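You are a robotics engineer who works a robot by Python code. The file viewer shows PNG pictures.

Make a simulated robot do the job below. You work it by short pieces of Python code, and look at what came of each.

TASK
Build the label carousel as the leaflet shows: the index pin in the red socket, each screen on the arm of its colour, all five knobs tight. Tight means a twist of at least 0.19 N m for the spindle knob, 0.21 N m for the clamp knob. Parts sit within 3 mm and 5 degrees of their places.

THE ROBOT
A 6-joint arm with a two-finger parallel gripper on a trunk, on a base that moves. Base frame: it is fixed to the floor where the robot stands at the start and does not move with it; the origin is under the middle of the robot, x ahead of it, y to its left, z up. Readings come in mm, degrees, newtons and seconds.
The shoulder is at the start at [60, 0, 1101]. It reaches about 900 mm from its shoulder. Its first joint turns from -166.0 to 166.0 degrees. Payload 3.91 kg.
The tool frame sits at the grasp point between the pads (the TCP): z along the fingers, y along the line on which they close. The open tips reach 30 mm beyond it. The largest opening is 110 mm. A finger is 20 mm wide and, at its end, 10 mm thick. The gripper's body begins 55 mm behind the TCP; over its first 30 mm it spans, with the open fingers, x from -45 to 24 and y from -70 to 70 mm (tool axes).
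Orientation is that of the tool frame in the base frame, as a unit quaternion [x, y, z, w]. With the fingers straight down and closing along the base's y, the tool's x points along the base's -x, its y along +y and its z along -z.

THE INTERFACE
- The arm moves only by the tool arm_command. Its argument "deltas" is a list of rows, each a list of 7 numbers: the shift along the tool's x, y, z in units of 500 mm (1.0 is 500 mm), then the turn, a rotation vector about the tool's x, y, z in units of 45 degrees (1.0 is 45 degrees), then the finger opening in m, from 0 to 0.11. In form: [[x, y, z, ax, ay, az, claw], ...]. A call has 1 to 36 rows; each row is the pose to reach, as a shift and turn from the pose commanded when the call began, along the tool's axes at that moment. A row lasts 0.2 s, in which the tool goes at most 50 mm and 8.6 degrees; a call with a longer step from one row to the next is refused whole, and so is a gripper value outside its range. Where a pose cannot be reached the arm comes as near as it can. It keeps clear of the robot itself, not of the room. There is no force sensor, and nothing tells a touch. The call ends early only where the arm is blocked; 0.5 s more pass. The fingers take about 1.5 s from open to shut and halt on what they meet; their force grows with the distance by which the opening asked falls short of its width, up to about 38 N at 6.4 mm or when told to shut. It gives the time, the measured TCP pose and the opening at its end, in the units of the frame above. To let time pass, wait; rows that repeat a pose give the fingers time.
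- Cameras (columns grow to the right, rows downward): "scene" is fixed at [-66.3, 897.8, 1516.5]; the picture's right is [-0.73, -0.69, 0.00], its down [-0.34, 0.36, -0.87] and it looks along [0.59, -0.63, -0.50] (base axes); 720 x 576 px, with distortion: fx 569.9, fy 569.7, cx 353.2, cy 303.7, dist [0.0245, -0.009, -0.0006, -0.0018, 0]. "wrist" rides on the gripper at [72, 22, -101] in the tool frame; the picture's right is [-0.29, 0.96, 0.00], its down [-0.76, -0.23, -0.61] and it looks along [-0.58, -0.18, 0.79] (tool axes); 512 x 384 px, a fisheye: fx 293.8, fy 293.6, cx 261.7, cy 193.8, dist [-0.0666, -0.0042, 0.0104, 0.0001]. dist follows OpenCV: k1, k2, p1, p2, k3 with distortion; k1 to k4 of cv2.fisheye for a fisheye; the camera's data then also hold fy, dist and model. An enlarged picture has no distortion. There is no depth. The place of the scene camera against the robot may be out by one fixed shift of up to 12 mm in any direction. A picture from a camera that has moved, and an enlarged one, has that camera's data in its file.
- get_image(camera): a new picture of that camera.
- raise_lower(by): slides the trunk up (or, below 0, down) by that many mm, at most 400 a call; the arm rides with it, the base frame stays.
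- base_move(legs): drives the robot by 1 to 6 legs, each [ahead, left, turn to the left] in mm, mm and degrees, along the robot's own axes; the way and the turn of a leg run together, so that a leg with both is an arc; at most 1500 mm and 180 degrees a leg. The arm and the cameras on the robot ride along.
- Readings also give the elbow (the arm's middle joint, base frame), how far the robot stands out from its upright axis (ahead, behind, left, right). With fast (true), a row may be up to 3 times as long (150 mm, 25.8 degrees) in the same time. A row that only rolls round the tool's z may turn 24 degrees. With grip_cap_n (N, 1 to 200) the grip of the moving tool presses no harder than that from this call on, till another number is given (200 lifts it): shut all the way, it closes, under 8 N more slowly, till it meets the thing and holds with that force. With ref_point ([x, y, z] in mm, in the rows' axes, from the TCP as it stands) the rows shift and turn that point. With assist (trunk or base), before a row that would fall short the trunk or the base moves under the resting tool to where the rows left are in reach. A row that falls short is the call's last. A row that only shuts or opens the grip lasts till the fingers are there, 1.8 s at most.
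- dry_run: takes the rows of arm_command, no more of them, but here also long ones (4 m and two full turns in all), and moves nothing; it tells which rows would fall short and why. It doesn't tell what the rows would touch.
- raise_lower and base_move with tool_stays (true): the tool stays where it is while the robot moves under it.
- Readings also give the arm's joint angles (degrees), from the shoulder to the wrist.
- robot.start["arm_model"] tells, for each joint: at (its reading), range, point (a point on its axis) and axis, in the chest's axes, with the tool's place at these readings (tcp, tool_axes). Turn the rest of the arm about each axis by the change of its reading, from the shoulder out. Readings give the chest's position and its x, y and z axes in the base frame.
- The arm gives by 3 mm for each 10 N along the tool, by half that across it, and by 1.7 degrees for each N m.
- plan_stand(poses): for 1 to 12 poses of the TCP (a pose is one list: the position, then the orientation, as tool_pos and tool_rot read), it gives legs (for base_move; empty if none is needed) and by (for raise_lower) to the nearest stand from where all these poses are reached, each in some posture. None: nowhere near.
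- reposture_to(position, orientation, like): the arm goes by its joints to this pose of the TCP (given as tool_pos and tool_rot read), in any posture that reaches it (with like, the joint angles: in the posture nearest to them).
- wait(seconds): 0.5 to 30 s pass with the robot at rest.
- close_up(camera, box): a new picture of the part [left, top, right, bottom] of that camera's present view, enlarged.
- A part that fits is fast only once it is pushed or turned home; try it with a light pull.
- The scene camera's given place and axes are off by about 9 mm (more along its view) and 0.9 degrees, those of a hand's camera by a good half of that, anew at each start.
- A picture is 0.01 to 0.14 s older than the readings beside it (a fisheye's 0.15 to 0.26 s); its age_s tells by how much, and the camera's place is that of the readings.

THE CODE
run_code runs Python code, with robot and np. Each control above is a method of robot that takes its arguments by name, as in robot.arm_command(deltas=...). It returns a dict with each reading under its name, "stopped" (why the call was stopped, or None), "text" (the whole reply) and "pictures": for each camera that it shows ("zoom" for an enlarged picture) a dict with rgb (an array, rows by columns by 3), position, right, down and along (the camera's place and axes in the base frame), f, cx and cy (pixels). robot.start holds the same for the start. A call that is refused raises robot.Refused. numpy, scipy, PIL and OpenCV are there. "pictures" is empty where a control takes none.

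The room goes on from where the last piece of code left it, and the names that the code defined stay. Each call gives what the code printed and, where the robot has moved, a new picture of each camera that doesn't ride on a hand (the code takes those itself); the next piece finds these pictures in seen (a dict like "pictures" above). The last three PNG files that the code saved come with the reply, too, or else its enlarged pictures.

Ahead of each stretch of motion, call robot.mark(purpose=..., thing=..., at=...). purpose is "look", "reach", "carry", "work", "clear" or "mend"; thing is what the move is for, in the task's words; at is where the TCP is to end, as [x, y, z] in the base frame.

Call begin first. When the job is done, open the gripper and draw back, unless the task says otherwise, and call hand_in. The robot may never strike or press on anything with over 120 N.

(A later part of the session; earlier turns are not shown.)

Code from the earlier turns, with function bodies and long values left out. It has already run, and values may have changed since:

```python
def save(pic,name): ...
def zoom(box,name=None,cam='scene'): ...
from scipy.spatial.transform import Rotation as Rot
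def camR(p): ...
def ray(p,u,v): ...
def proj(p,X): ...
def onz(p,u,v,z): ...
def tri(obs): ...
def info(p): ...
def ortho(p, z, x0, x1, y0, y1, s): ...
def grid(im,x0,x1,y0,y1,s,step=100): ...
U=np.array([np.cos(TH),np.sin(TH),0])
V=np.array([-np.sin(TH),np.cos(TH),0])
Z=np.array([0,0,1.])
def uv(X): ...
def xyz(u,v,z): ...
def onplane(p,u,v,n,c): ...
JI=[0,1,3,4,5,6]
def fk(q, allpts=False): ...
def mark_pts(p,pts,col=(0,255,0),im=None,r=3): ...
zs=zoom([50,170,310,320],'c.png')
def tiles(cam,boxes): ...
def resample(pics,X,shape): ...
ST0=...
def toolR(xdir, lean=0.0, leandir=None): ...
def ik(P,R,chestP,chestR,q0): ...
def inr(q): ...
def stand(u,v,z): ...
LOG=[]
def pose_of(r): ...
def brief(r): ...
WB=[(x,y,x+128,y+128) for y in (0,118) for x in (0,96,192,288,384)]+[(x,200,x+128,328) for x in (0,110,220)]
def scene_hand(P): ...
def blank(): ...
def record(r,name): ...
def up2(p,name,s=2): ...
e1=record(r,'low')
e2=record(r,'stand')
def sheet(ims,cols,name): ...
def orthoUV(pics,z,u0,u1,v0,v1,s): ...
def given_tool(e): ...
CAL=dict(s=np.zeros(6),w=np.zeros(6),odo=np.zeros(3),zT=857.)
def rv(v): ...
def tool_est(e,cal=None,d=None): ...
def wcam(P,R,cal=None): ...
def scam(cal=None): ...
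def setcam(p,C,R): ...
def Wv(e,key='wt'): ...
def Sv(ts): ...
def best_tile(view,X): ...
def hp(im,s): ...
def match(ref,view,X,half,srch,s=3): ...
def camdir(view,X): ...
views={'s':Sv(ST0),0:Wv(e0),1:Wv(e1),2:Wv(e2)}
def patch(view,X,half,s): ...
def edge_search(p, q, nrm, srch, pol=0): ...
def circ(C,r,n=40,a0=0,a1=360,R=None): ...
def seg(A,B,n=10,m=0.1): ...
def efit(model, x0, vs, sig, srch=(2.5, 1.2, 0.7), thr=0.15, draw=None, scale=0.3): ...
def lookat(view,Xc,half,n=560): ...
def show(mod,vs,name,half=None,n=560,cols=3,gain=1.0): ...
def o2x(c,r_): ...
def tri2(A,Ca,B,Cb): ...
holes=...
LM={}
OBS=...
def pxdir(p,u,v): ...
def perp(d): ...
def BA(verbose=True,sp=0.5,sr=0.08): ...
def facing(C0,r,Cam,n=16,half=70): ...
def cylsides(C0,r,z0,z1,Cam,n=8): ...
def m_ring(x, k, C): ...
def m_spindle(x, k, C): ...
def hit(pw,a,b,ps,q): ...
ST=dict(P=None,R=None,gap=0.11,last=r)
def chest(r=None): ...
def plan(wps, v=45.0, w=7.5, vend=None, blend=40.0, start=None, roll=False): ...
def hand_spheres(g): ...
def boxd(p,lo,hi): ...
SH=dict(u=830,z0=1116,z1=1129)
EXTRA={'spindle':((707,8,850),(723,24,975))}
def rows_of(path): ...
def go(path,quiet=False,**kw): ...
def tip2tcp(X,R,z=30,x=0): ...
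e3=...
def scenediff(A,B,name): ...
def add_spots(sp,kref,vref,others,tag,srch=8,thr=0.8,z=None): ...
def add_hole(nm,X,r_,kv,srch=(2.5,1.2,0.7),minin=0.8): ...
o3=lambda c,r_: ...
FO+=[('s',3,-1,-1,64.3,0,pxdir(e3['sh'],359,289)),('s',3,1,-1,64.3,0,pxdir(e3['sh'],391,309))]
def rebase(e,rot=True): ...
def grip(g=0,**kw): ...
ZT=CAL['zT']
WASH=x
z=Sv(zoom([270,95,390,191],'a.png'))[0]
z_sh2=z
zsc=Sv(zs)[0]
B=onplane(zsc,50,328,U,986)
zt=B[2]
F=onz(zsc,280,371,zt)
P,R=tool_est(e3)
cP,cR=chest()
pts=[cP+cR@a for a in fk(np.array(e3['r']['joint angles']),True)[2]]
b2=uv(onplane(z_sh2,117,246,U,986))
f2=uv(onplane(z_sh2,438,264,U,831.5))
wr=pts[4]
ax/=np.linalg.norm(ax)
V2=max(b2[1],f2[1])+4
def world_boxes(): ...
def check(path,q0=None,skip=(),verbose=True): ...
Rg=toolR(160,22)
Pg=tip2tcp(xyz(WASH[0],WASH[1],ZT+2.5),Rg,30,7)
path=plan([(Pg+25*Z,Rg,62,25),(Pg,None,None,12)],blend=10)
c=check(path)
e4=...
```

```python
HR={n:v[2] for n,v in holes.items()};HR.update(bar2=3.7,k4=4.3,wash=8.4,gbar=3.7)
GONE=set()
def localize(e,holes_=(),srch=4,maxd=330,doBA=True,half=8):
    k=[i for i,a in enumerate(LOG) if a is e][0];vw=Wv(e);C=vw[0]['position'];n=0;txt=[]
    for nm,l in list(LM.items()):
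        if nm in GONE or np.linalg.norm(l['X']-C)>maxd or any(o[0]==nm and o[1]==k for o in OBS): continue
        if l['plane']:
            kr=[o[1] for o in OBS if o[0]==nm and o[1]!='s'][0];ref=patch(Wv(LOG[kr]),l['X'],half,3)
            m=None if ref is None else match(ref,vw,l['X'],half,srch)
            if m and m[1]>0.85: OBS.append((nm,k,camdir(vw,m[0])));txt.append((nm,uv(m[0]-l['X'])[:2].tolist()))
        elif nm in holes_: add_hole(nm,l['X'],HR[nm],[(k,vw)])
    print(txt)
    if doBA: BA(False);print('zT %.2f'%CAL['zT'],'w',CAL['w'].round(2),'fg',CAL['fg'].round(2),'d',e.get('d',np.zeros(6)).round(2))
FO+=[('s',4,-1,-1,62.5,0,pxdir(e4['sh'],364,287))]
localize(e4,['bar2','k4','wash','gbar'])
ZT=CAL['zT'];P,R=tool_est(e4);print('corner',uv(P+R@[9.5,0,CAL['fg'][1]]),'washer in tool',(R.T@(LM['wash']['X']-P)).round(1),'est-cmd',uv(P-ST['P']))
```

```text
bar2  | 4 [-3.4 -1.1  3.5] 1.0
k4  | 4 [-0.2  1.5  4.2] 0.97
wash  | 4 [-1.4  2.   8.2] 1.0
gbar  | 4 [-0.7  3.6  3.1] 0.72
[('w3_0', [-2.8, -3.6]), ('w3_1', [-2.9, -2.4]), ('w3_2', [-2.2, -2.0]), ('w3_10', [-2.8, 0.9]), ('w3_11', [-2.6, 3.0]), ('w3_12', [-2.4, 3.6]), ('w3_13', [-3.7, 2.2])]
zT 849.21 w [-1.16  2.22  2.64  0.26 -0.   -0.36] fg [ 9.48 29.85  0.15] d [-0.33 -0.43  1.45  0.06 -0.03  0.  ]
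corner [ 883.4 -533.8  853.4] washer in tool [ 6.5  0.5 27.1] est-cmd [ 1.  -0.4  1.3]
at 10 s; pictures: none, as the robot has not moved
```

```python
W4=Wv(e4);SH4=Sv(e4['sh'])
x,o=efit(lambda x,k,C:m_ring(x,k,C),[*uv(LM['wash']['X']),24,8.4,8],[W4],[5,5,5,0.01,1,1]);print(x.round(2),o,'in tool',(R.T@(xyz(*x[:3])-P)).round(1))
x,o=efit(lambda x,k,C:m_ring(x,k,C)[:2],[*uv(LM['wash']['X']),24,8.4,8],[W4,SH4],[5,5,5,1,1,1]);print(x.round(2),o,'in tool',(R.T@(xyz(*x[:3])-P)).round(1))
def m_pads(P,R,g,top=-10):
    o=[];a,t,dy=CAL['fg']
    for sy in(-1,1):
        c=[P+R@[sx*a,sy*(g/2+dy),z] for sx,z in((1,top),(1,t),(-1,t),(-1,top))]
        o+=[seg(c[i],c[i+1],8,0) for i in range(3)]
    return o
show(lambda k,C:m_ring(x,k,C)+m_pads(P,R,62.5),[W4,SH4],'a.png',n=700,gain=1.5)
for e in LOG: print(e['name'],e['d'].round(2),'read-est',uv(e['P']-tool_est(e)[0]))
```

```text
[ 885.42 -534.05  856.92   24.      8.43    8.  ] {'n': 40, 'inl': 0.95, 'rms': 0.03} in tool [ 6.4  0.5 27.2]
[ 885.41 -534.02  856.96   24.01    8.41    8.  ] {'n': 88, 'inl': 0.9, 'rms': 0.06} in tool [ 6.4  0.5 27.2]
start [ 0.69  0.5  -0.36  0.03  0.04 -0.  ] read-est [ 1.7  0.3 -0.5]
low [-0.74 -0.55  0.23 -0.08  0.04  0.  ] read-est [ 1.   0.7 -0.3]
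stand [ 0.15 -0.05  0.56 -0.02 -0.03  0.04] read-est [-0.1  0.5 -0.2]
washer hover [ 0.22  0.52 -1.89  0.04  0.02 -0.04] read-est [ 1.  -1.1  0.5]
washer pre [-0.33 -0.43  1.45  0.06 -0.03  0.  ] read-est [-0.2  1.1 -1.8]
at 10 s; pictures: a.png
```

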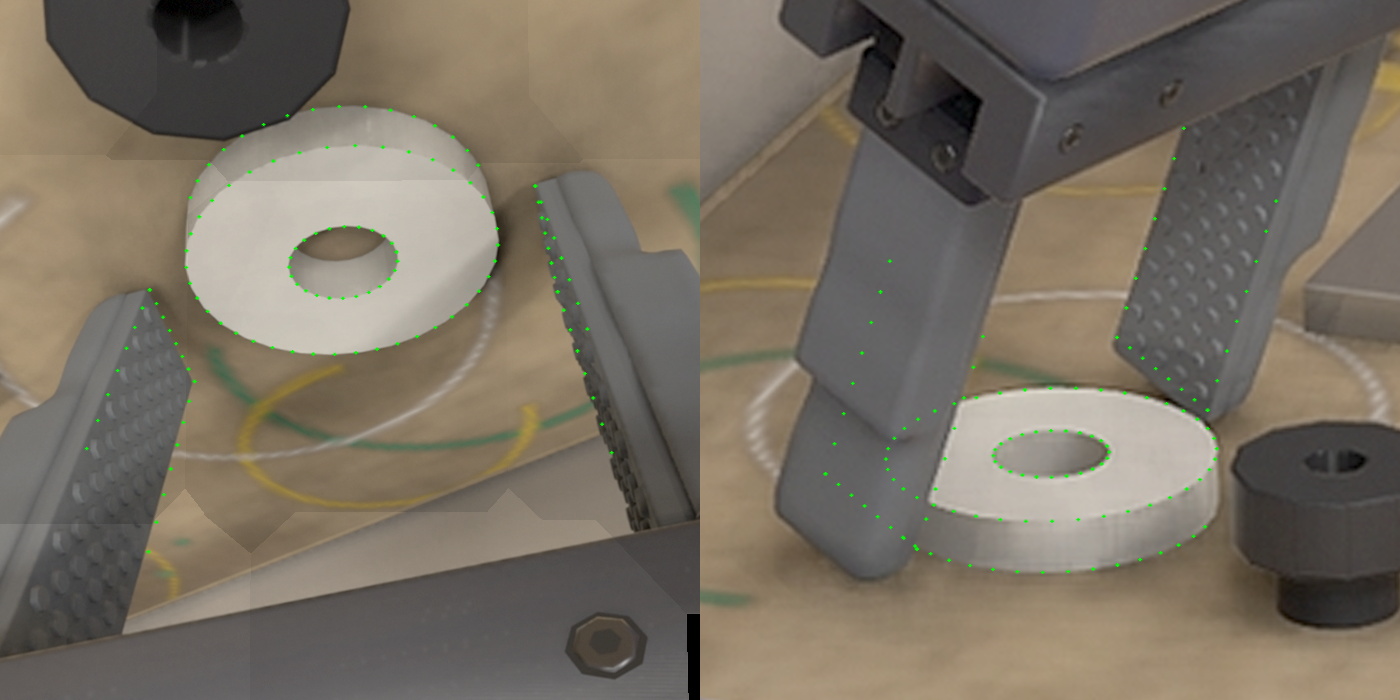

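```python
rr=robot.get_image(camera='wrist');print(rr['text'],rr.get('clock'),info(rr['pictures']['wrist'])['position'],e4['w']['position'],[t['position'] for t in e4['wt']][::4],[t['age_s'] for t in e4['wt']])
t=zoom(list(WB[7]),None,'wrist');C,Rc=wcam(P,R);tv=[setcam(t,C,Rc)]
for vw in (tv,[W4[7]]):
    x,o=efit(lambda x,k,C:[circ(xyz(*x[:3]),x[4])],[*uv(LM['wash']['X']),24,8.4,8],[vw],[5,5,0.01,0.01,1,1]);print(x.round(2),o)
blank()
```

```text
taken None [ 915.  -127.8  951.2] [ 915.  -127.8  951.2] [array([ 915. , -127.8,  951.2]), array([ 915. , -127.8,  951.2]), array([ 915. , -127.8,  951.2]), array([ 915. , -127.8,  951.2])] [0.212, 0.212, 0.212, 0.212, 0.212, 0.212, 0.212, 0.212, 0.212, 0.212, 0.212, 0.212, 0.212]
[ 885.34 -534.    857.     24.      8.42    8.  ] {'n': 40, 'inl': 1.0, 'rms': 0.02}
[ 885.34 -534.    857.     24.      8.42    8.  ] {'n': 40, 'inl': 1.0, 'rms': 0.02}
at 10 s; pictures: z.png
```

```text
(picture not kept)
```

```python
rebase(e4)
Pg=ST['P']-2.6*Z
robot.mark(purpose='reach',thing='white washer',at=Pg.round(1).tolist())
r=go([(Pg,ST['R'],55),(Pg,ST['R'],0)])
e5=record(r,'washer held');localize(e5,['bar2','k4'])
W5=Wv(e5);SH5=Sv(e5['sh']);P,R=tool_est(e5);print('est-cmd',uv(P-ST['P']))
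def tilt(x): return Rot.from_rotvec(np.radians(x[0])*U+np.radians(x[1])*V).as_matrix()
def frame(yaw,tl=(0,0)):
    a=np.radians(yaw);x=np.cos(a)*U+np.sin(a)*V;return tilt(tl)@np.array([x,np.cross(Z,x),Z]).T
def facingR(C0,r,Cam,F,n=16,half=70):
    d=(Cam-C0)@F;a=np.degrees(np.arctan2(d[1],d[0]));return circ(C0,r,n,a-half,a+half,F)
def m_ringT(ro,ri,h):
    def m(x,k,C):
        c=xyz(*x[:3]);F=frame(0,x[3:5])
        return [circ(c,ro,10,a,a+90,F) for a in(0,90,180,270)]+[circ(c,ri,24,R=F),facingR(c-h*F[:,2],ro,C,F,12,55)]
    return m
x,o=efit(m_ringT(24,8.4,8),[*uv(LM['wash']['X']),0,0],[W5,SH5],[5,5,5,5,5],draw='a.png');print(x.round(2),o,'in tool',(R.T@(xyz(*x[:3])-P)).round(1))
HELD=dict(p=R.T@(xyz(*x[:3])-P),F=R.T@frame(0,x[3:5]))
SV0=Sv(ST0);W2=Wv(e2)
def m_spindle(x,k,C): # u,v,z boss top, r boss, r shaft, z shoulder, z tip, r tip
    c=xyz(x[0],x[1],x[2]);return [facing(c,x[3],C,24,110)]+cylsides(c,x[4],x[2]+25,x[5]-5,C)+[facing(c,x[4],C,8),facing(xyz(x[0],x[1],x[5]),x[4],C,8),circ(xyz(x[0],x[1],x[6]),x[7],16)]
x,o=efit(m_spindle,[715,15,899.5,24,8,956,973,3.8],[SV0,W2],[5,5,5,2,1,6,5,1],srch=(2.5,1.5,.7),draw='b.png');print('spindle',x.round(1),o);SPN=x
```

```text
rebase [ 1.  -0.4  1.3] [-0.17  0.36 -0.09]
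t 10.9 uvz [ 882.8 -532.3  881. ] gap 46.6 q [39.1, 63.3, 0.0, 38.7, 7.5, 56.9, -20.6] stop None
  read-cmd [ 1.4  0.7 -1. ] [-0.06 -0.51 -0.02]
bar2  | 5 [-1.6 -0.4  3.6] 1.0
k4  | 5 [-0.6  0.3  4.3] 0.97
[('w3_0', [-1.5, -1.6]), ('w3_1', [-1.6, -1.0]), ('w3_2', [-1.4, -0.8]), ('w3_7', [-1.0, 0.9]), ('w3_10', [-1.5, 0.2]), ('w3_11', [-0.8, 0.8])]
zT 848.94 w [-1.19  2.24  2.61  0.25  0.01 -0.33] fg [ 9.49 29.89  0.16] d [ 0.11  0.04  0.51  0.05  0.02 -0.01]
est-cmd [0.6 1.  0.5]
[ 8.8535e+02 -5.3409e+02  8.5683e+02 -2.8000e-01 -4.0000e-01] {'n': 152, 'inl': 0.89, 'rms': 0.06} in tool [ 6.1 -0.7 25.3]
spindle [715.4  15.5 898.9  24.2   7.9 956.1 971.9   3.9] {'n': 144, 'inl': 0.87, 'rms': 0.15}
at 11 s; pictures: scene, a.png, b.png
```

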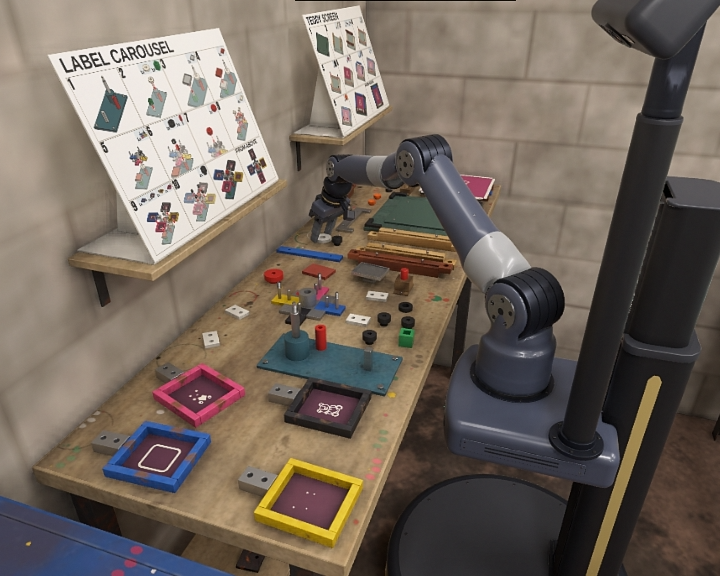

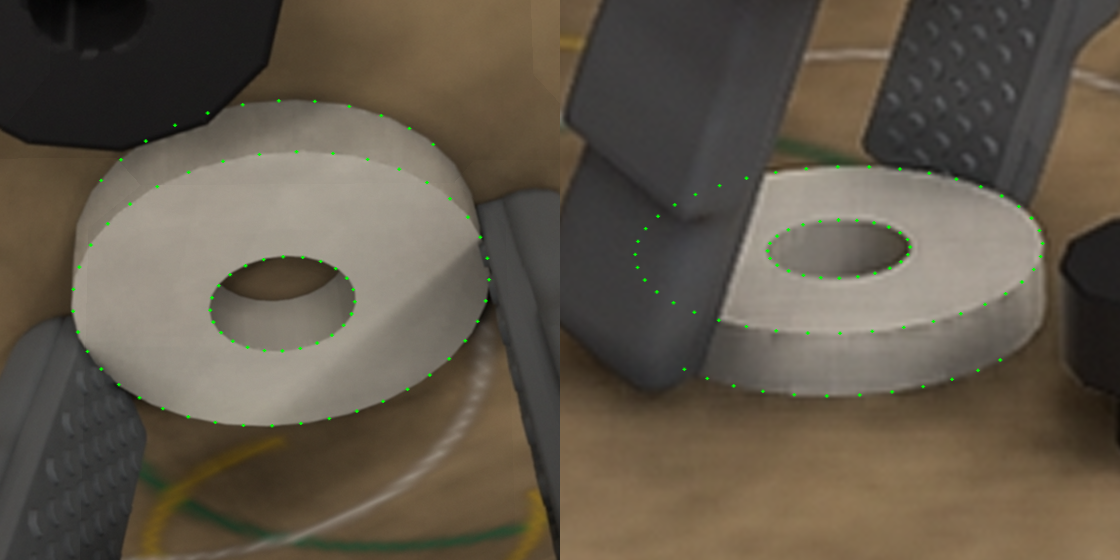

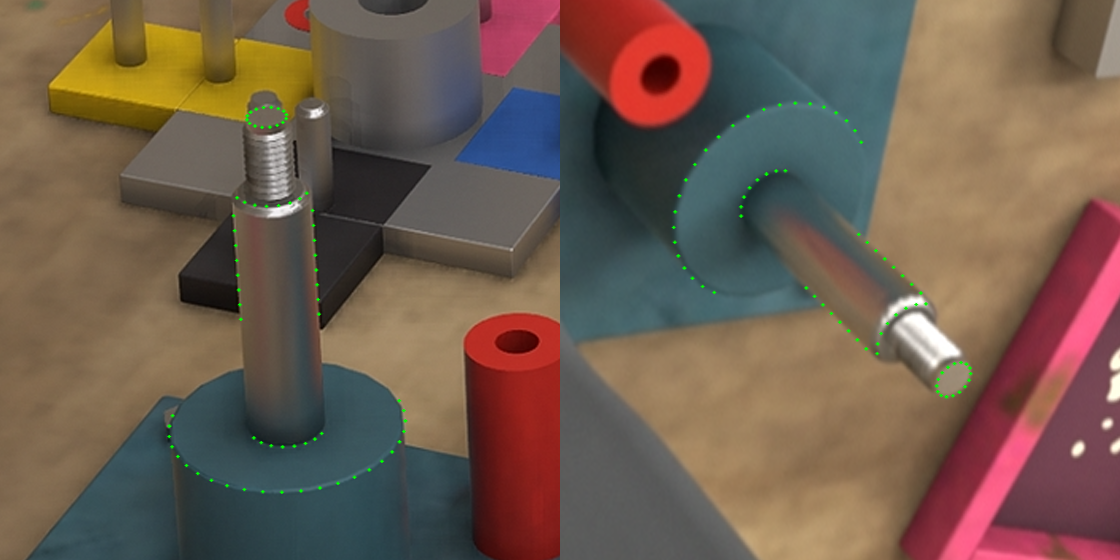

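```python
def tool_for(X,F): 
    R=F@HELD['F'].T;return np.array(X,float)-R@HELD['p'],R
def est_vs_cmd(e):
    P,R=tool_est(e);print('est-cmd',uv(P-ST['P']),np.degrees(Rot.from_matrix(R@ST['R'].T).as_rotvec()).round(2))
def look(r,name):
    e=record(r,name);up2(e['w'],'a.png');save(e['sh'],'b.png');return e
rebase(e5)
Ph,Rh=tool_for(xyz(SPN[0],SPN[1],986),frame(35))
path=plan([(ST['P']+45*Z-10*U,None,None,25),(xyz(770,-330,1035),toolR(172,22),None),(Ph+20*Z,Rh,None),(Ph,Rh,None,15)],blend=60);c=check(path)
print([uv(p[0]+p[1]@HELD['p']).tolist() for p in path][-8:])
if c['bad']==0 and c['min']>15:
    robot.mark(purpose='carry',thing='white washer',at=tool_for(xyz(SPN[0],SPN[1],907),frame(35))[0].round(1).tolist())
    r=go(path);e6=look(r,'washer over spindle')
```

```text
rebase [0.6 1.  0.5] [-0.06 -0.45  0.01]
18 rows; bad 0 q end [-18.  11.  98.  -2.  49.   5.] j5 min 49.0 j6 -24.0 5.0 dq [7. 7. 9. 2. 2. 5.] {'shelf2': (25.5, 'wrist', 1), 'shelf': (41.2, 'body', 8), 'leaflet': (52.2, 'body', 8), 'spindle': (6.1, 'finger', 17)}
[[752.8, -206.3, 1008.1], [745.3, -161.9, 1007.7], [737.9, -117.4, 1007.3], [730.4, -73.0, 1006.8], [722.9, -28.6, 1006.4], [716.7, 8.2, 1003.5], [715.4, 15.5, 991.6], [715.4, 15.5, 986.0]]
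at 11 s; pictures: none, as the robot has not moved
```

```python
_hs=hand_spheres
def hand_spheres(g): return _hs(g if g>0.01 else ST['last']['finger_gap'])
c=check(path)
robot.mark(purpose='carry',thing='white washer',at=tool_for(xyz(SPN[0],SPN[1],907),frame(35))[0].round(1).tolist())
r=go(path);e6=look(r,'washer over spindle');est_vs_cmd(e6)
```

```text
18 rows; bad 0 q end [-18.  11.  98.  -2.  49.   5.] j5 min 49.0 j6 -24.0 5.0 dq [7. 7. 9. 2. 2. 5.] {'shelf2': (25.5, 'wrist', 1), 'shelf': (41.2, 'body', 8), 'leaflet': (52.2, 'body', 8), 'spindle': (16.7, 'finger', 17)}
t 15.4 uvz [ 711.4   13.8 1008.6] gap 46.6 q [-17.1, 11.7, 0.0, 98.4, -1.8, 48.5, 4.4] stop None
  read-cmd [-0.3 -1.5 -3.1] [-0.1   0.15  0.08]
est-cmd [ 0.  -1.2 -3.5] [-0.09  0.12  0.03]
at 15 s; pictures: scene, a.png, b.png
```

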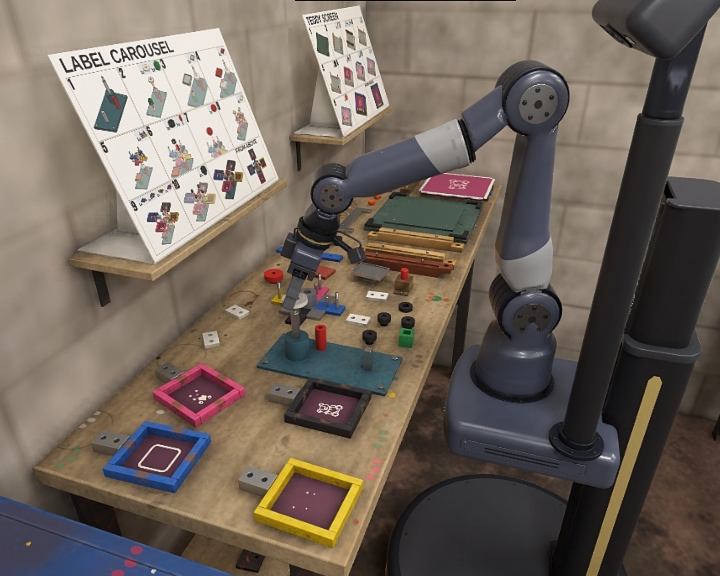

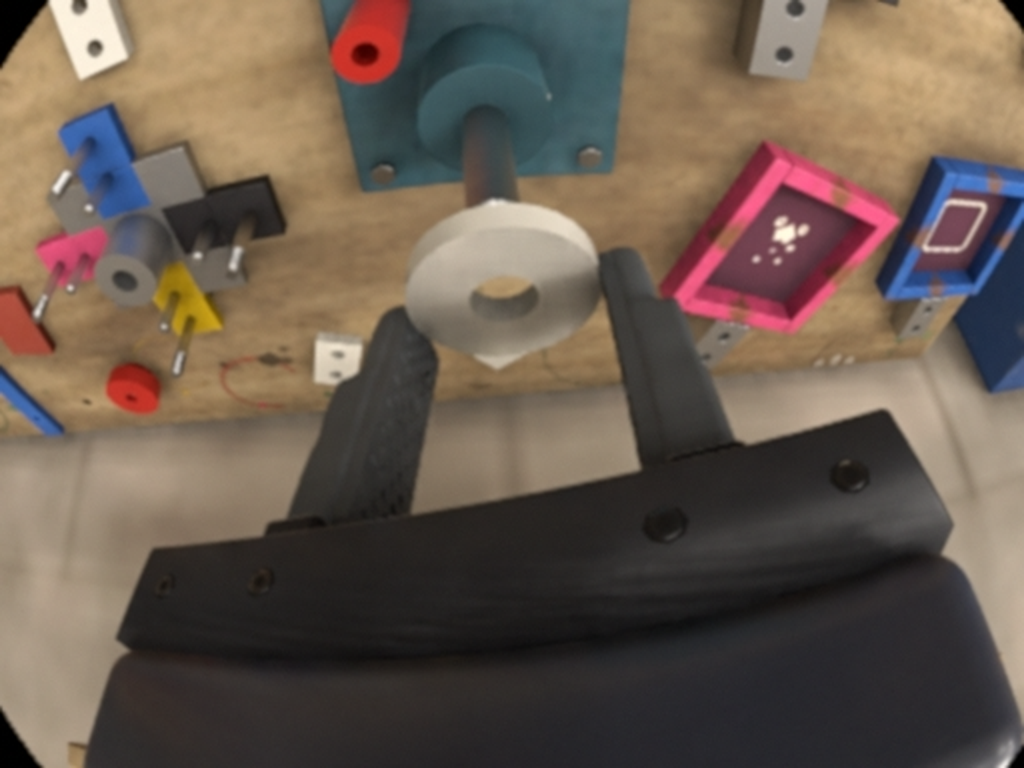

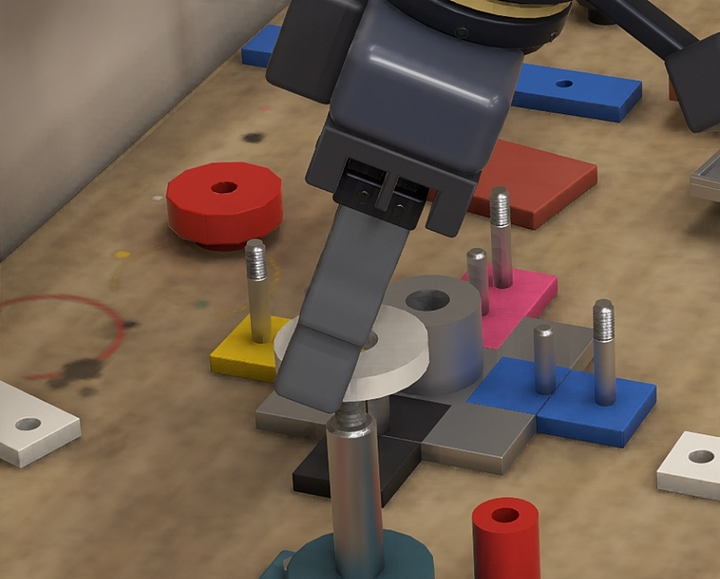

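```python
GONE|={'wash'}
localize(e6,['socket','hub','sp2a','sp2b','tka','tkb','tpa'],maxd=400)
W6=Wv(e6);SH6=Sv(e6['sh']);P,R=tool_est(e6);est_vs_cmd(e6)
g=uv(P+R@HELD['p'])
x,o=efit(m_ringT(24,8.4,8),[*g,0,0],[W6,SH6],[5,5,5,5,5],draw='a.png');print(x.round(2),o,'in tool',(R.T@(xyz(*x[:3])-P)).round(1));XW=x
SV0=Sv(ST0);W2=Wv(e2)
def m_sp2(x,k,C):
    m=m_spindle(x,k,C)
    return m if k<2 else m[:4]
x,o=efit(m_sp2,SPN,[SV0,W2,W6],[5,5,5,2,1,6,5,1],srch=(1.5,.7),draw='b.png');print('spindle',x.round(2),o);SPN=x
x,o=efit(lambda x,k,C:m_spindle(x,k,C)[:4],SPN,[W6],[5,5,.01,.01,.1,6,5,1],srch=(1.5,.7));print('spindle W6 only',x.round(2),o)
```

```text
socket  | 6 [ 0.9 -1.3 10.9] 0.97
hub  | 6 [0.2 0.7 8.1] 1.0
sp2a  | 6 [1.7 0.1 4.4] 1.0
sp2b  | 6 [2.1 0.2 4.4] 1.0
tka  | 6 [ 0.8 -3.   4.4] 1.0
tkb  | 6 [ 1.1 -2.8  4.5] 1.0
[]
zT 848.99 w [-1.47  2.54  2.43  0.33  0.06 -0.23] fg [ 9.47 29.6   0.1 ] d [-0.72  0.25  1.22 -0.03  0.04 -0.04]
est-cmd [-0.5 -0.7 -2.2] [-0.11  0.16 -0.01]
[7.1439e+02 1.4780e+01 9.8449e+02 2.0000e-02 9.1000e-01] {'n': 132, 'inl': 0.69, 'rms': 0.13} in tool [ 6.2 -0.6 24.4]
spindle [716.46  14.59 898.71  24.05   7.82 955.9  970.59   4.69] {'n': 192, 'inl': 0.8, 'rms': 0.17}
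spindle W6 only [716.55  14.45 898.71  24.05   7.8  955.9  970.59   4.69] {'n': 48, 'inl': 0.79, 'rms': 0.18}
at 15 s; pictures: a.png, b.png
```

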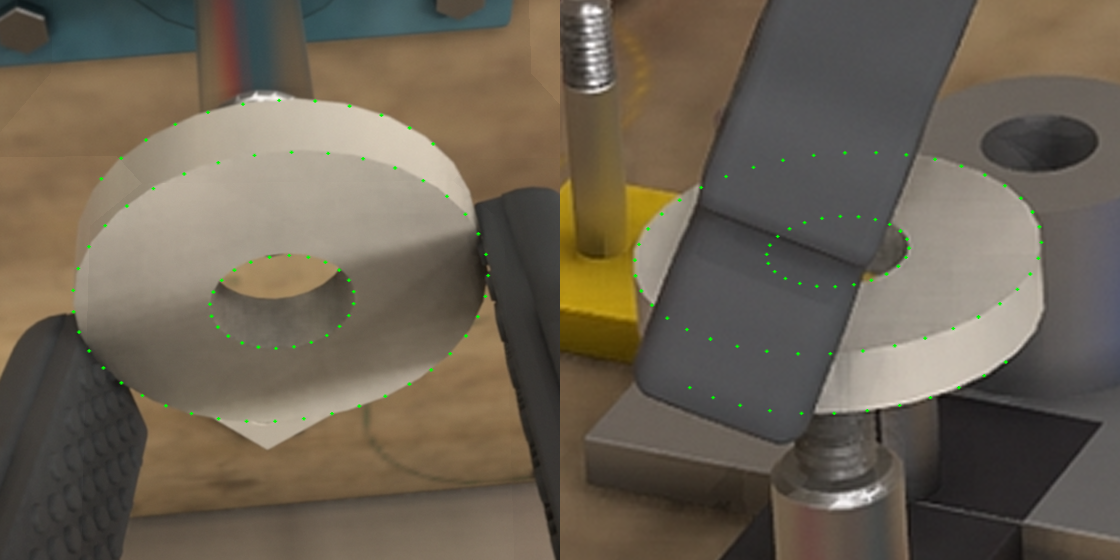

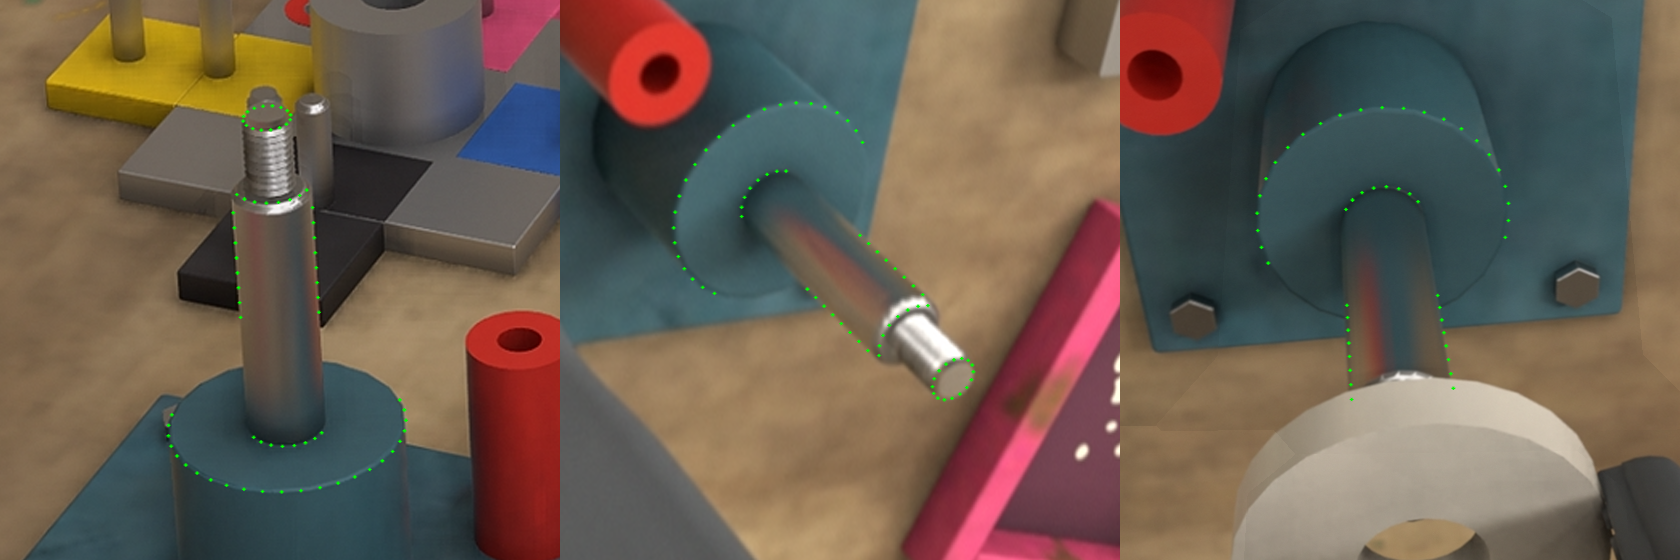

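```python
def shift(du=0,dv=0,dz=0): return ST['P']+xyz(du,dv,dz)
du,dv=SPN[0]-XW[0],SPN[1]-XW[1]
path=plan([(shift(du,dv,-4),None,None,4),(shift(du,dv,966.5-XW[2]),None,None,8)],blend=2)
r=go(path);e7=look(r,'washer on stub')
localize(e7,['socket','hub','sp2a','sp2b','tka','tkb'],maxd=200)
W7=Wv(e7);SH7=Sv(e7['sh']);P,R=tool_est(e7);est_vs_cmd(e7)
x,o=efit(m_ringT(24,8.4,8),[SPN[0],SPN[1],966.5,0,0],[W7,SH7],[5,5,5,5,5]);print(x.round(2),o,'in tool',(R.T@(xyz(*x[:3])-P)).round(1));XW=x
x2,o=efit(lambda x,k,C:[circ(xyz(*x[:3]),x[3],24)],[SPN[0],SPN[1],971.5,3.9],[W7],[5,5,.01,.5],srch=(1,.5));print('tip',x2.round(2),o)
x3,o=efit(lambda x,k,C:m_spindle(x,k,C)[:4],SPN,[W7],[5,5,.01,.01,.1,6,5,1],srch=(1.5,.7));print('spindle W only',x3.round(2),o)
show(lambda k,C:m_ringT(24,8.4,8)(XW,k,C)+[circ(xyz(*x2[:3]),x2[3],24)],[W7,SH7],'b.png',n=700,gain=1.3)
```

```text
t 16.9 uvz [713.6  14.  990.6] gap 46.6 q [-17.0, 13.4, 0.0, 99.8, -1.9, 45.4, 4.5] stop None
  read-cmd [-0.2 -1.2 -3.1] [-0.2   0.12  0.06]
socket  | 7 [ 1.9  1.8 11.1] 1.0
[]
zT 849.16 w [-1.38  2.65  2.02  0.32  0.05 -0.18] fg [ 9.48 29.41  0.2 ] d [-0.45 -1.25 -0.22 -0.04  0.02  0.  ]
est-cmd [ 0.5 -0.6 -1.8] [-0.1   0.28  0.09]
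[ 7.1759e+02  1.4850e+01  9.6668e+02 -2.4000e-01  1.9000e-01] {'n': 132, 'inl': 0.71, 'rms': 0.07} in tool [ 6.1 -0.6 24.7]
tip [717.86  15.13 971.5    3.94] {'n': 24, 'inl': 0.71, 'rms': 0.08}
spindle W only [717.37  15.6  898.71  24.05   7.77 955.92 970.59   4.69] {'n': 48, 'inl': 0.69, 'rms': 0.17}
at 17 s; pictures: scene, a.png, b.png
```

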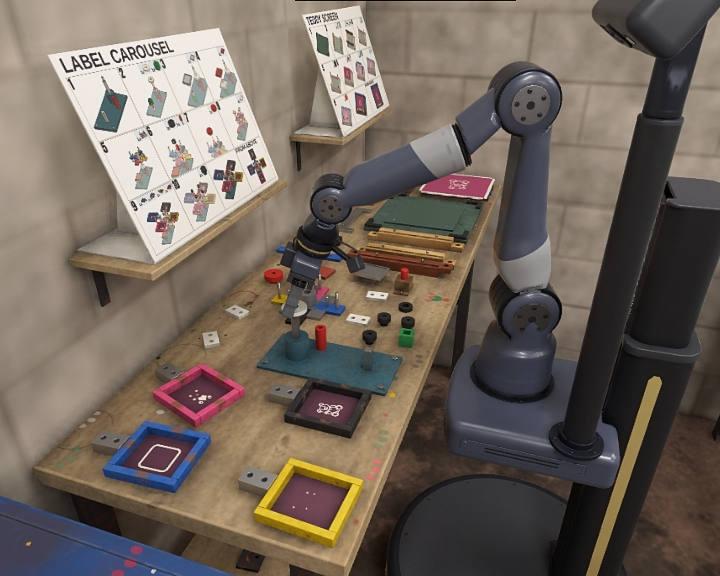

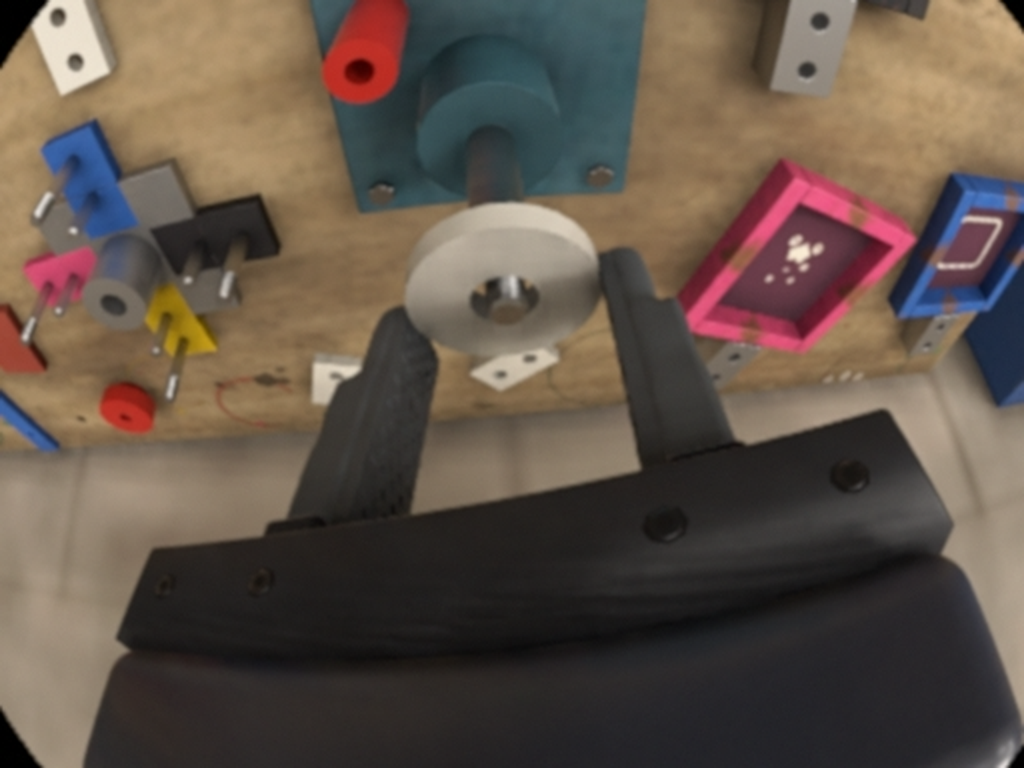

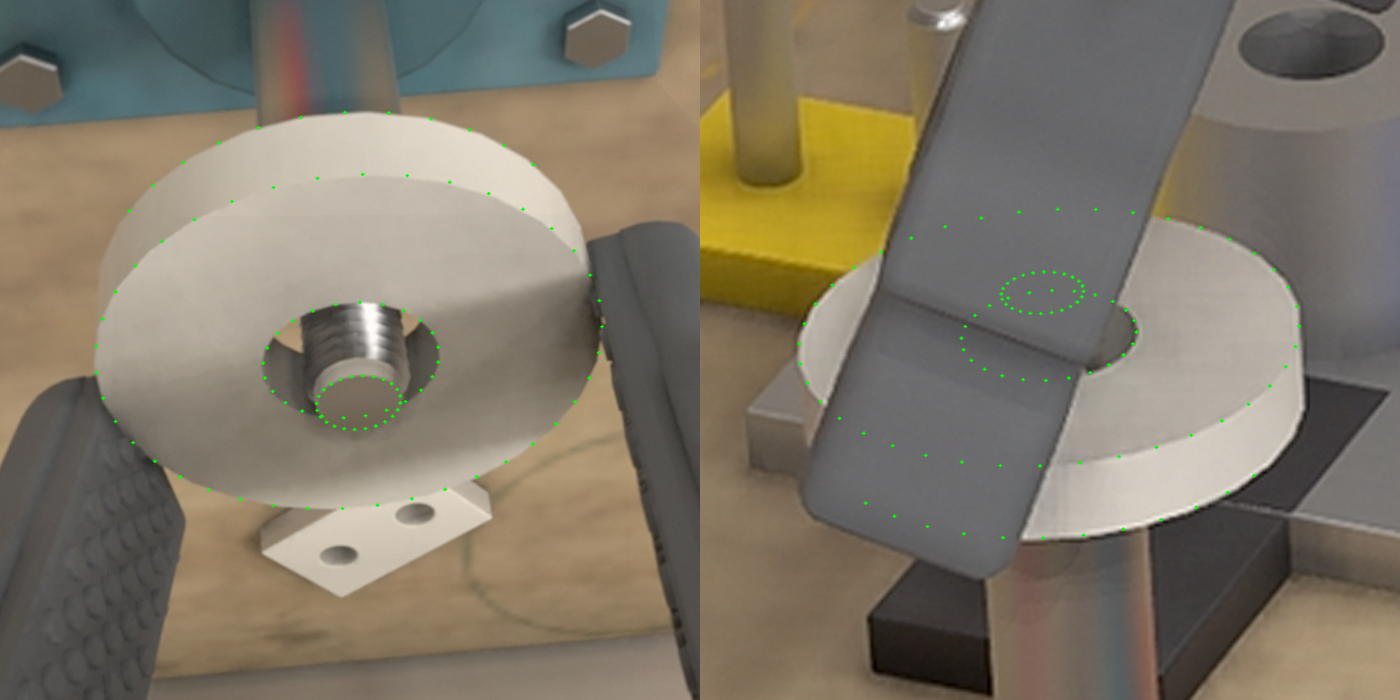

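```python
BA.__defaults__=(True,0.9,0.08)
BA();ZT=CAL['zT']
def rect(c,F,a,b,n=8,m=0.12):
    k=[c+F@[sx*a,sy*b,0] for sx,sy in((1,1),(-1,1),(-1,-1),(1,-1))];return [seg(k[i],k[(i+1)%4],n,m) for i in range(4)]
def boxedges(c,F,a,b,h,Cam,n=8,bottom=True,vert=True,top=True):
    # c: centre of the top face
    o=rect(c,F,a,b,n) if top else [];d=(Cam-c)@F
    vis={(1,0):d[0]>a+1,(-1,0):d[0]<-a-1,(0,1):d[1]>b+1,(0,-1):d[1]<-b-1}
    if bottom:
        for s,key in zip(rect(c-h*F[:,2],F,a,b,n),((0,1),(-1,0),(0,-1),(1,0))):
            if vis[key]: o.append(s)
    if vert:
        for sx in(-1,1):
            for sy in(-1,1):
                if vis[(sx,0)]!=vis[(0,sy)]: p=c+F@[sx*a,sy*b,0];o.append(seg(p,p-h*F[:,2],n,0.12))
    return o
SV0=Sv(ST0);W2=Wv(e2)
def tri_o(a,b): 
    v0={k:v for k,v in views.items()};da=camdir(v0[2],o2x(*a));db=camdir(v0['s'],o2x(*b))
    Cw,Rw=wcam(*tool_est(e2));Cs,Rs=scam();return tri2(Cw+Rw@da,Cw,Cs+Rs@db,Cs)
g=uv(tri_o((634,764),(718,741)));print(g)
def m_green(x,k,C):
    c=xyz(*x[:3]);F=frame(x[3]);return boxedges(c,F,x[4],x[4],x[2]-ZT,C)+rect(c,F,x[5],x[5],6)
x,o=efit(m_green,[*g,4,14,7.5],[W2,SV0],[5,5,5,5,2,1],draw='a.png');print('green',x.round(2),o);GRN=x
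g=uv(tri_o((403,680),(577,652)));print(g)
def m_post(x,k,C):
    c=xyz(*x[:3]);F=frame(x[3]);return rect(c,F,x[5],x[5],6)+boxedges(c-1.5*Z,F,x[4],x[4],x[2]-1.5-ZT-x[6],C,top=False)
x,o=efit(m_post,[*g,0,7,6,8],[W2,SV0],[5,5,5,5,2,1,1],srch=(2,1,.6),draw='b.png');print('post',x.round(2),o);POST=x
def m_base(x,k,C):
    c=xyz(*x[:3]);F=frame(x[3]);return rect(c,F,x[4],x[5],16,0.05)
x,o=efit(m_base,[648,15,ZT+8,0,130,60],[W2,SV0,Wv(e1)],[5,5,2,3,5,5],srch=(3,1.5,.7));print('base',x.round(2),o);BASE=x
x,o=efit(m_sp2,SPN,[SV0,W2,Wv(e6)],[5,5,5,2,1,6,5,1],srch=(1.5,.7));print('spindle',x.round(2),o);SPN=x;print('socket',uv(LM['socket']['X']))
```

```text
{'s': [7.44, 5.23, 1.42, 0.53, 0.18, -0.71], 'w': [-1.38, 2.6, 2.38, 0.32, 0.06, -0.21], 'odo': [-0.29, 0.24, -0.03], 'zT': 848.86, 'fg': [9.48, 29.71, 0.18]}
sd [1.6  1.71 1.38 0.05 0.04 0.07 0.27 0.24 0.74 0.06 0.06 0.08 0.95 1.14
 0.07 0.82 0.1  0.67 0.21]
D {0: [0.8, 0.64, -0.43, 0.05, 0.03, -0.01], 1: [-0.86, -0.59, 0.14, -0.05, 0.02, -0.0], 2: [1.04, 0.47, 0.2, 0.01, -0.04, 0.06], 3: [0.48, 0.48, -2.48, 0.01, 0.01, -0.04], 4: [-0.32, -0.46, 1.02, 0.01, -0.03, 0.0], 5: [0.18, 0.02, 0.28, 0.03, 0.02, -0.01], 6: [-0.72, 0.98, 1.59, -0.01, 0.02, -0.04], 7: [-0.65, -1.58, -0.32, -0.02, 0.01, -0.0]}
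rms 0.14 bad [('sp2', 2, [-0.5, 1.4])]
fing [[-0.2, 0.3], [0.0, -0.3], [-0.0, 0.2], [0.3, -0.5], [0.2, 0.1], [0.2, 0.3], [-0.3, 0.1], [-0.1, -0.2], [0.0, 0.4], [0.1, 0.5], [-0.4, 0.0], [-0.2, 0.0], [-0.0, 0.0], [0.1, 0.3], [0.7, -0.3], [-0.6, 4.6]]
[ 524.  -102.3  876.4]
green [ 524.01 -102.15  876.56    5.73   13.96    7.46] {'n': 176, 'inl': 0.95, 'rms': 0.13}
[567.9  15.5 902.2]
post [5.6841e+02 1.5360e+01 9.0206e+02 3.0000e-02 6.7400e+00 6.8400e+00
 7.7100e+00] {'n': 112, 'inl': 0.83, 'rms': 0.15}
base [ 6.4645e+02  1.5470e+01  8.5606e+02 -1.6000e-01  1.3033e+02  5.9640e+01] {'n': 144, 'inl': 0.92, 'rms': 0.16}
spindle [716.95  15.18 898.63  24.07   7.88 955.88 970.53   4.87] {'n': 192, 'inl': 0.82, 'rms': 0.17}
socket [680.6 -20.8 905. ]
at 17 s; pictures: a.png, b.png
```

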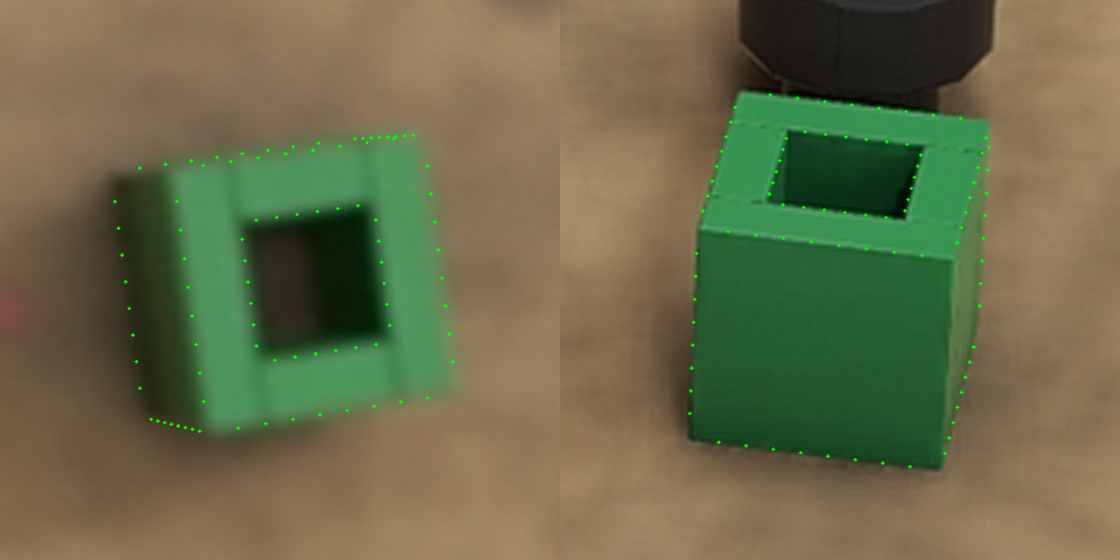

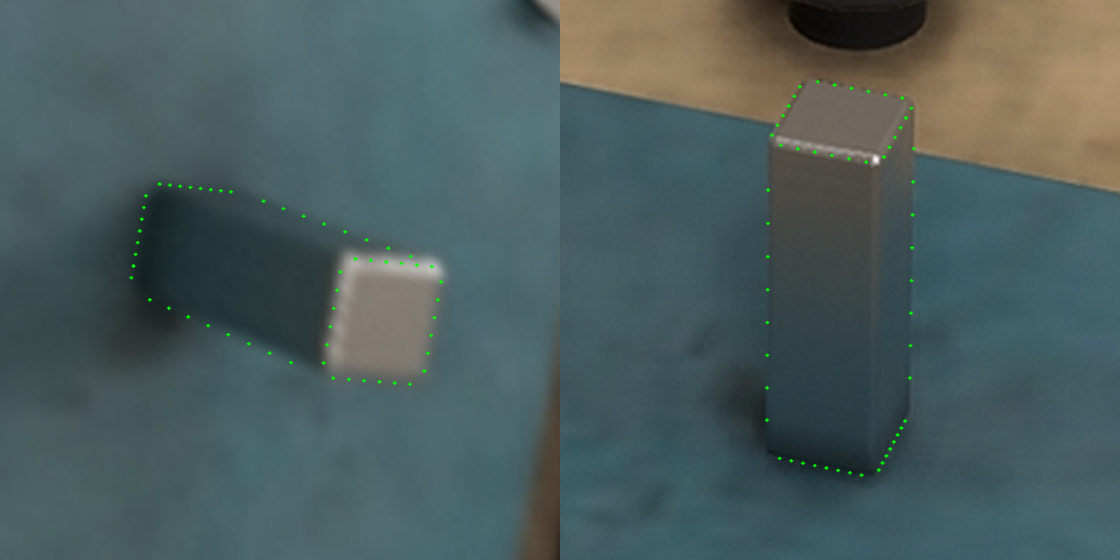

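```python
FO=FO[:-1]
Pd=shift(0,0.4,906.6-966.7)
path=plan([(shift(0,0.4,-6),None,None,4),(Pd+5*Z,None,None,18),(Pd,None,None,5)],blend=3)
robot.mark(purpose='carry',thing='white washer',at=Pd.round(1).tolist())
r=go(path);e8=record(r,'washer down');W8=Wv(e8);SH8=Sv(e8['sh'])
x,o=efit(m_ringT(24,8.4,8),[SPN[0],SPN[1],906.7,0,0],[W8,SH8],[5,5,5,5,5]);P,R=tool_est(e8);print(x.round(2),o,'in tool',(R.T@(xyz(*x[:3])-P)).round(1))
save(e8['sh'],'b.png')
if abs(x[2]-906.7)<2.5 and o['inl']>0.5:
    robot.mark(purpose='clear',thing='white washer',at=(Pd+80*Z).round(1).tolist())
    r=go([(ST['P'],ST['R'],60)],quiet=True)
    ST['P']=ST['P']+xyz(0,-0.8,-2.6)   # offset read over the last moves
    Rg=toolR(180+GRN[3]);Pg=tip2tcp(xyz(GRN[0],GRN[1],GRN[2]-13),Rg)
    path=plan([(ST['P']+xyz(-25,-6,55),None,None,30),(Pg+xyz(30,25,85),Rg,46),(Pg+30*Z,Rg,44,25)],blend=30);c=check(path)
    if c['bad']==0 and c['min']>10:
        robot.mark(purpose='reach',thing='green riser',at=Pg.round(1).tolist())
        r=go(path);e9=look(r,'green hover');est_vs_cmd(e9)
```

```text
t 18.5 uvz [713.   14.  931.6] gap 46.6 q [-17.0, 18.9, 0.0, 105.0, -2.2, 34.8, 5.0] stop None
  read-cmd [-0.8 -1.5 -2. ] [-0.1   0.15  0.08]
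[7.1720e+02 1.4270e+01 9.0639e+02 2.3000e-01 6.4000e-01] {'n': 132, 'inl': 0.53, 'rms': 0.14} in tool [ 5.5 -0.9 25.7]
10 rows; bad 0 q end [ -2.  -2. 127.   0.  56.  -2.] j5 min 35.0 j6 -2.0 5.0 dq [3. 4. 4. 1. 6. 2.] {'spindle': (18.9, 'finger', 0)}
t 21.6 uvz [ 523.8 -100.9  922.5] gap 44.4 q [-2.2, -1.8, 0.0, 126.5, 0.3, 55.3, -2.2] stop None
  read-cmd [-0.2  1.3 -1.1] [ 0.08  0.14 -0.12]
est-cmd [0.6 0.9 0.3] [ 0.12  0.08 -0.13]
at 22 s; pictures: scene, a.png, b.png
```

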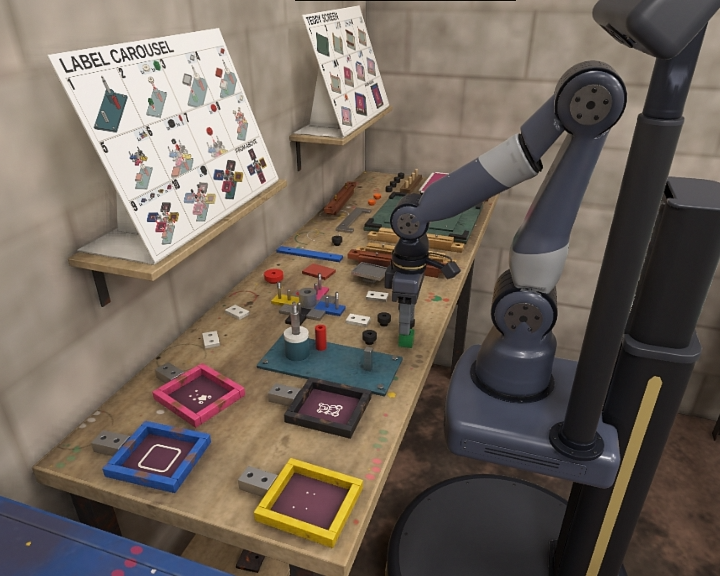

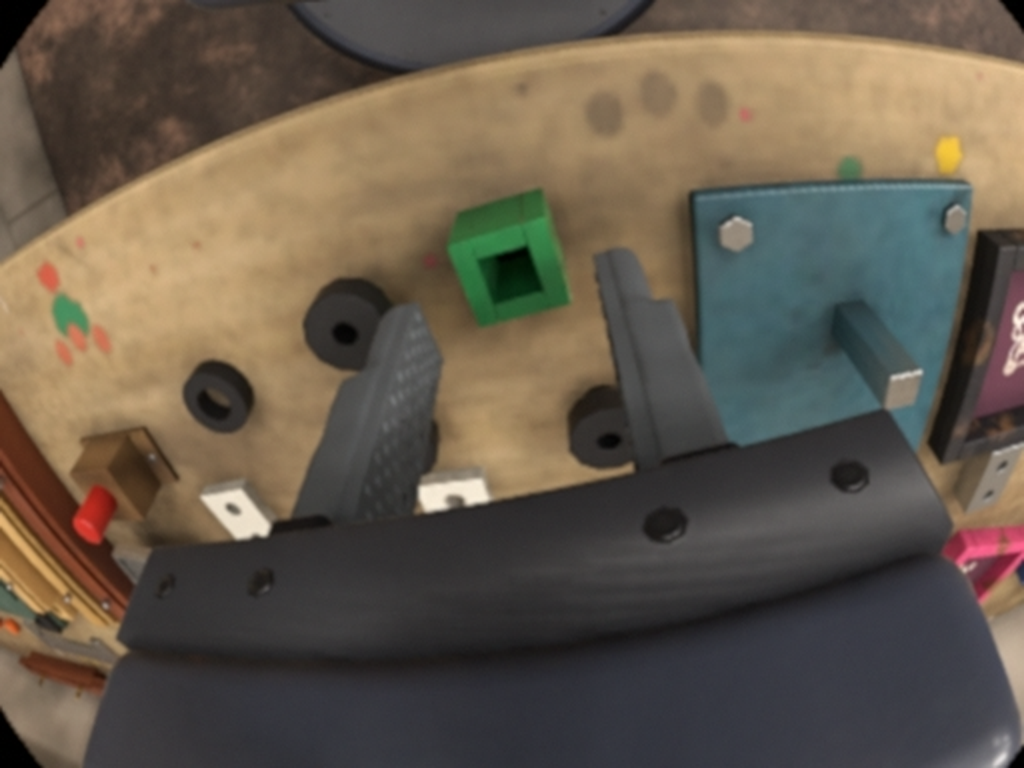

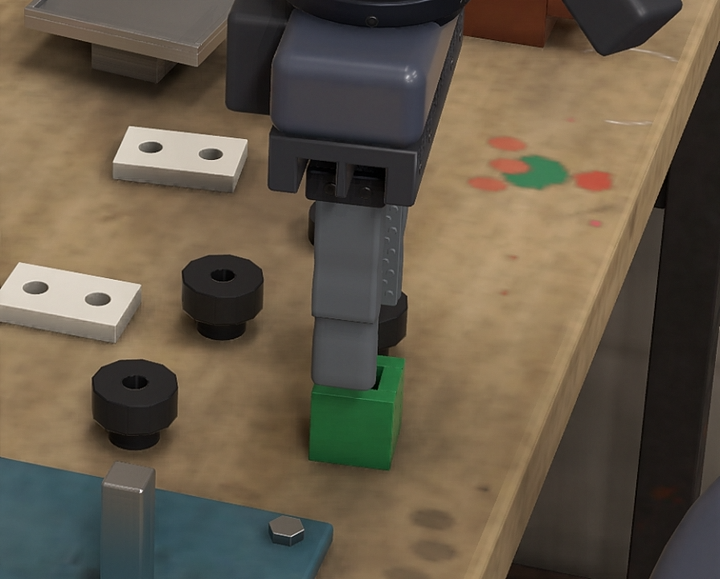

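```python
W2=Wv(e2);SV0=Sv(ST0);W9=Wv(e9)
add_spots([(486,-36,9),(484,-52,9),(487,-68,9),(525,-132,6)],9,W9,[(2,W2),('s',Sv(e9['sh']))],'w9_',srch=5)
localize(e9,['k2','k3','sp1a','sp1b'],maxd=300)
W9=Wv(e9);SH9=Sv(e9['sh']);W2=Wv(e2);SV0=Sv(ST0);ZT=CAL['zT'];est_vs_cmd(e9)
x,o=efit(m_green,GRN,[W9,W2,SV0],[5,5,5,5,2,1],srch=(2,1,.6),draw='a.png');print('green',x.round(2),o);GRN=x
x,o=efit(m_post,POST,[W9,W2,SV0],[5,5,5,5,2,1,1],srch=(2,1,.6),draw='b.png');print('post',x.round(2),o);POST=x
```

```text
0 486 -36  2 [0.8 0.8] 0.93 s [-2.9  4.3] 0.30
1 484 -52  2 [0.3 0.6] 0.94 s [-0.  1.] 0.94
2 487 -68  2 [0.9 0.3] 0.99 s [0.6 0.6] 0.99
3 525 -132  2 [-0. -0.] 0.82
k2  | 9 [-0.7 -0.2  4.2] 1.0
k3  | 9 [-1.1 -0.5  4.2] 1.0
[('sp0', [-0.3, -1.1]), ('sp3', [-1.1, -1.3]), ('sp4', [-1.1, -0.2]), ('sp5', [-0.6, 0.0]), ('sp15', [-0.3, -0.0]), ('sp16', [-0.8, -0.8])]
zT 848.78 w [-1.38  2.58  2.23  0.32  0.08 -0.24] fg [ 9.48 29.66  0.23] d [0.18 0.42 0.38 0.03 0.01 0.  ]
est-cmd [0.9 1.2 0.7] [ 0.15  0.09 -0.13]
green [ 523.82 -102.2   876.47    5.91   13.95    7.47] {'n': 248, 'inl': 0.97, 'rms': 0.12}
post [5.6782e+02 1.5520e+01 9.0214e+02 8.5000e-01 6.6200e+00 6.9500e+00
 7.4700e+00] {'n': 168, 'inl': 0.83, 'rms': 0.16}
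at 22 s; pictures: a.png, b.png
```

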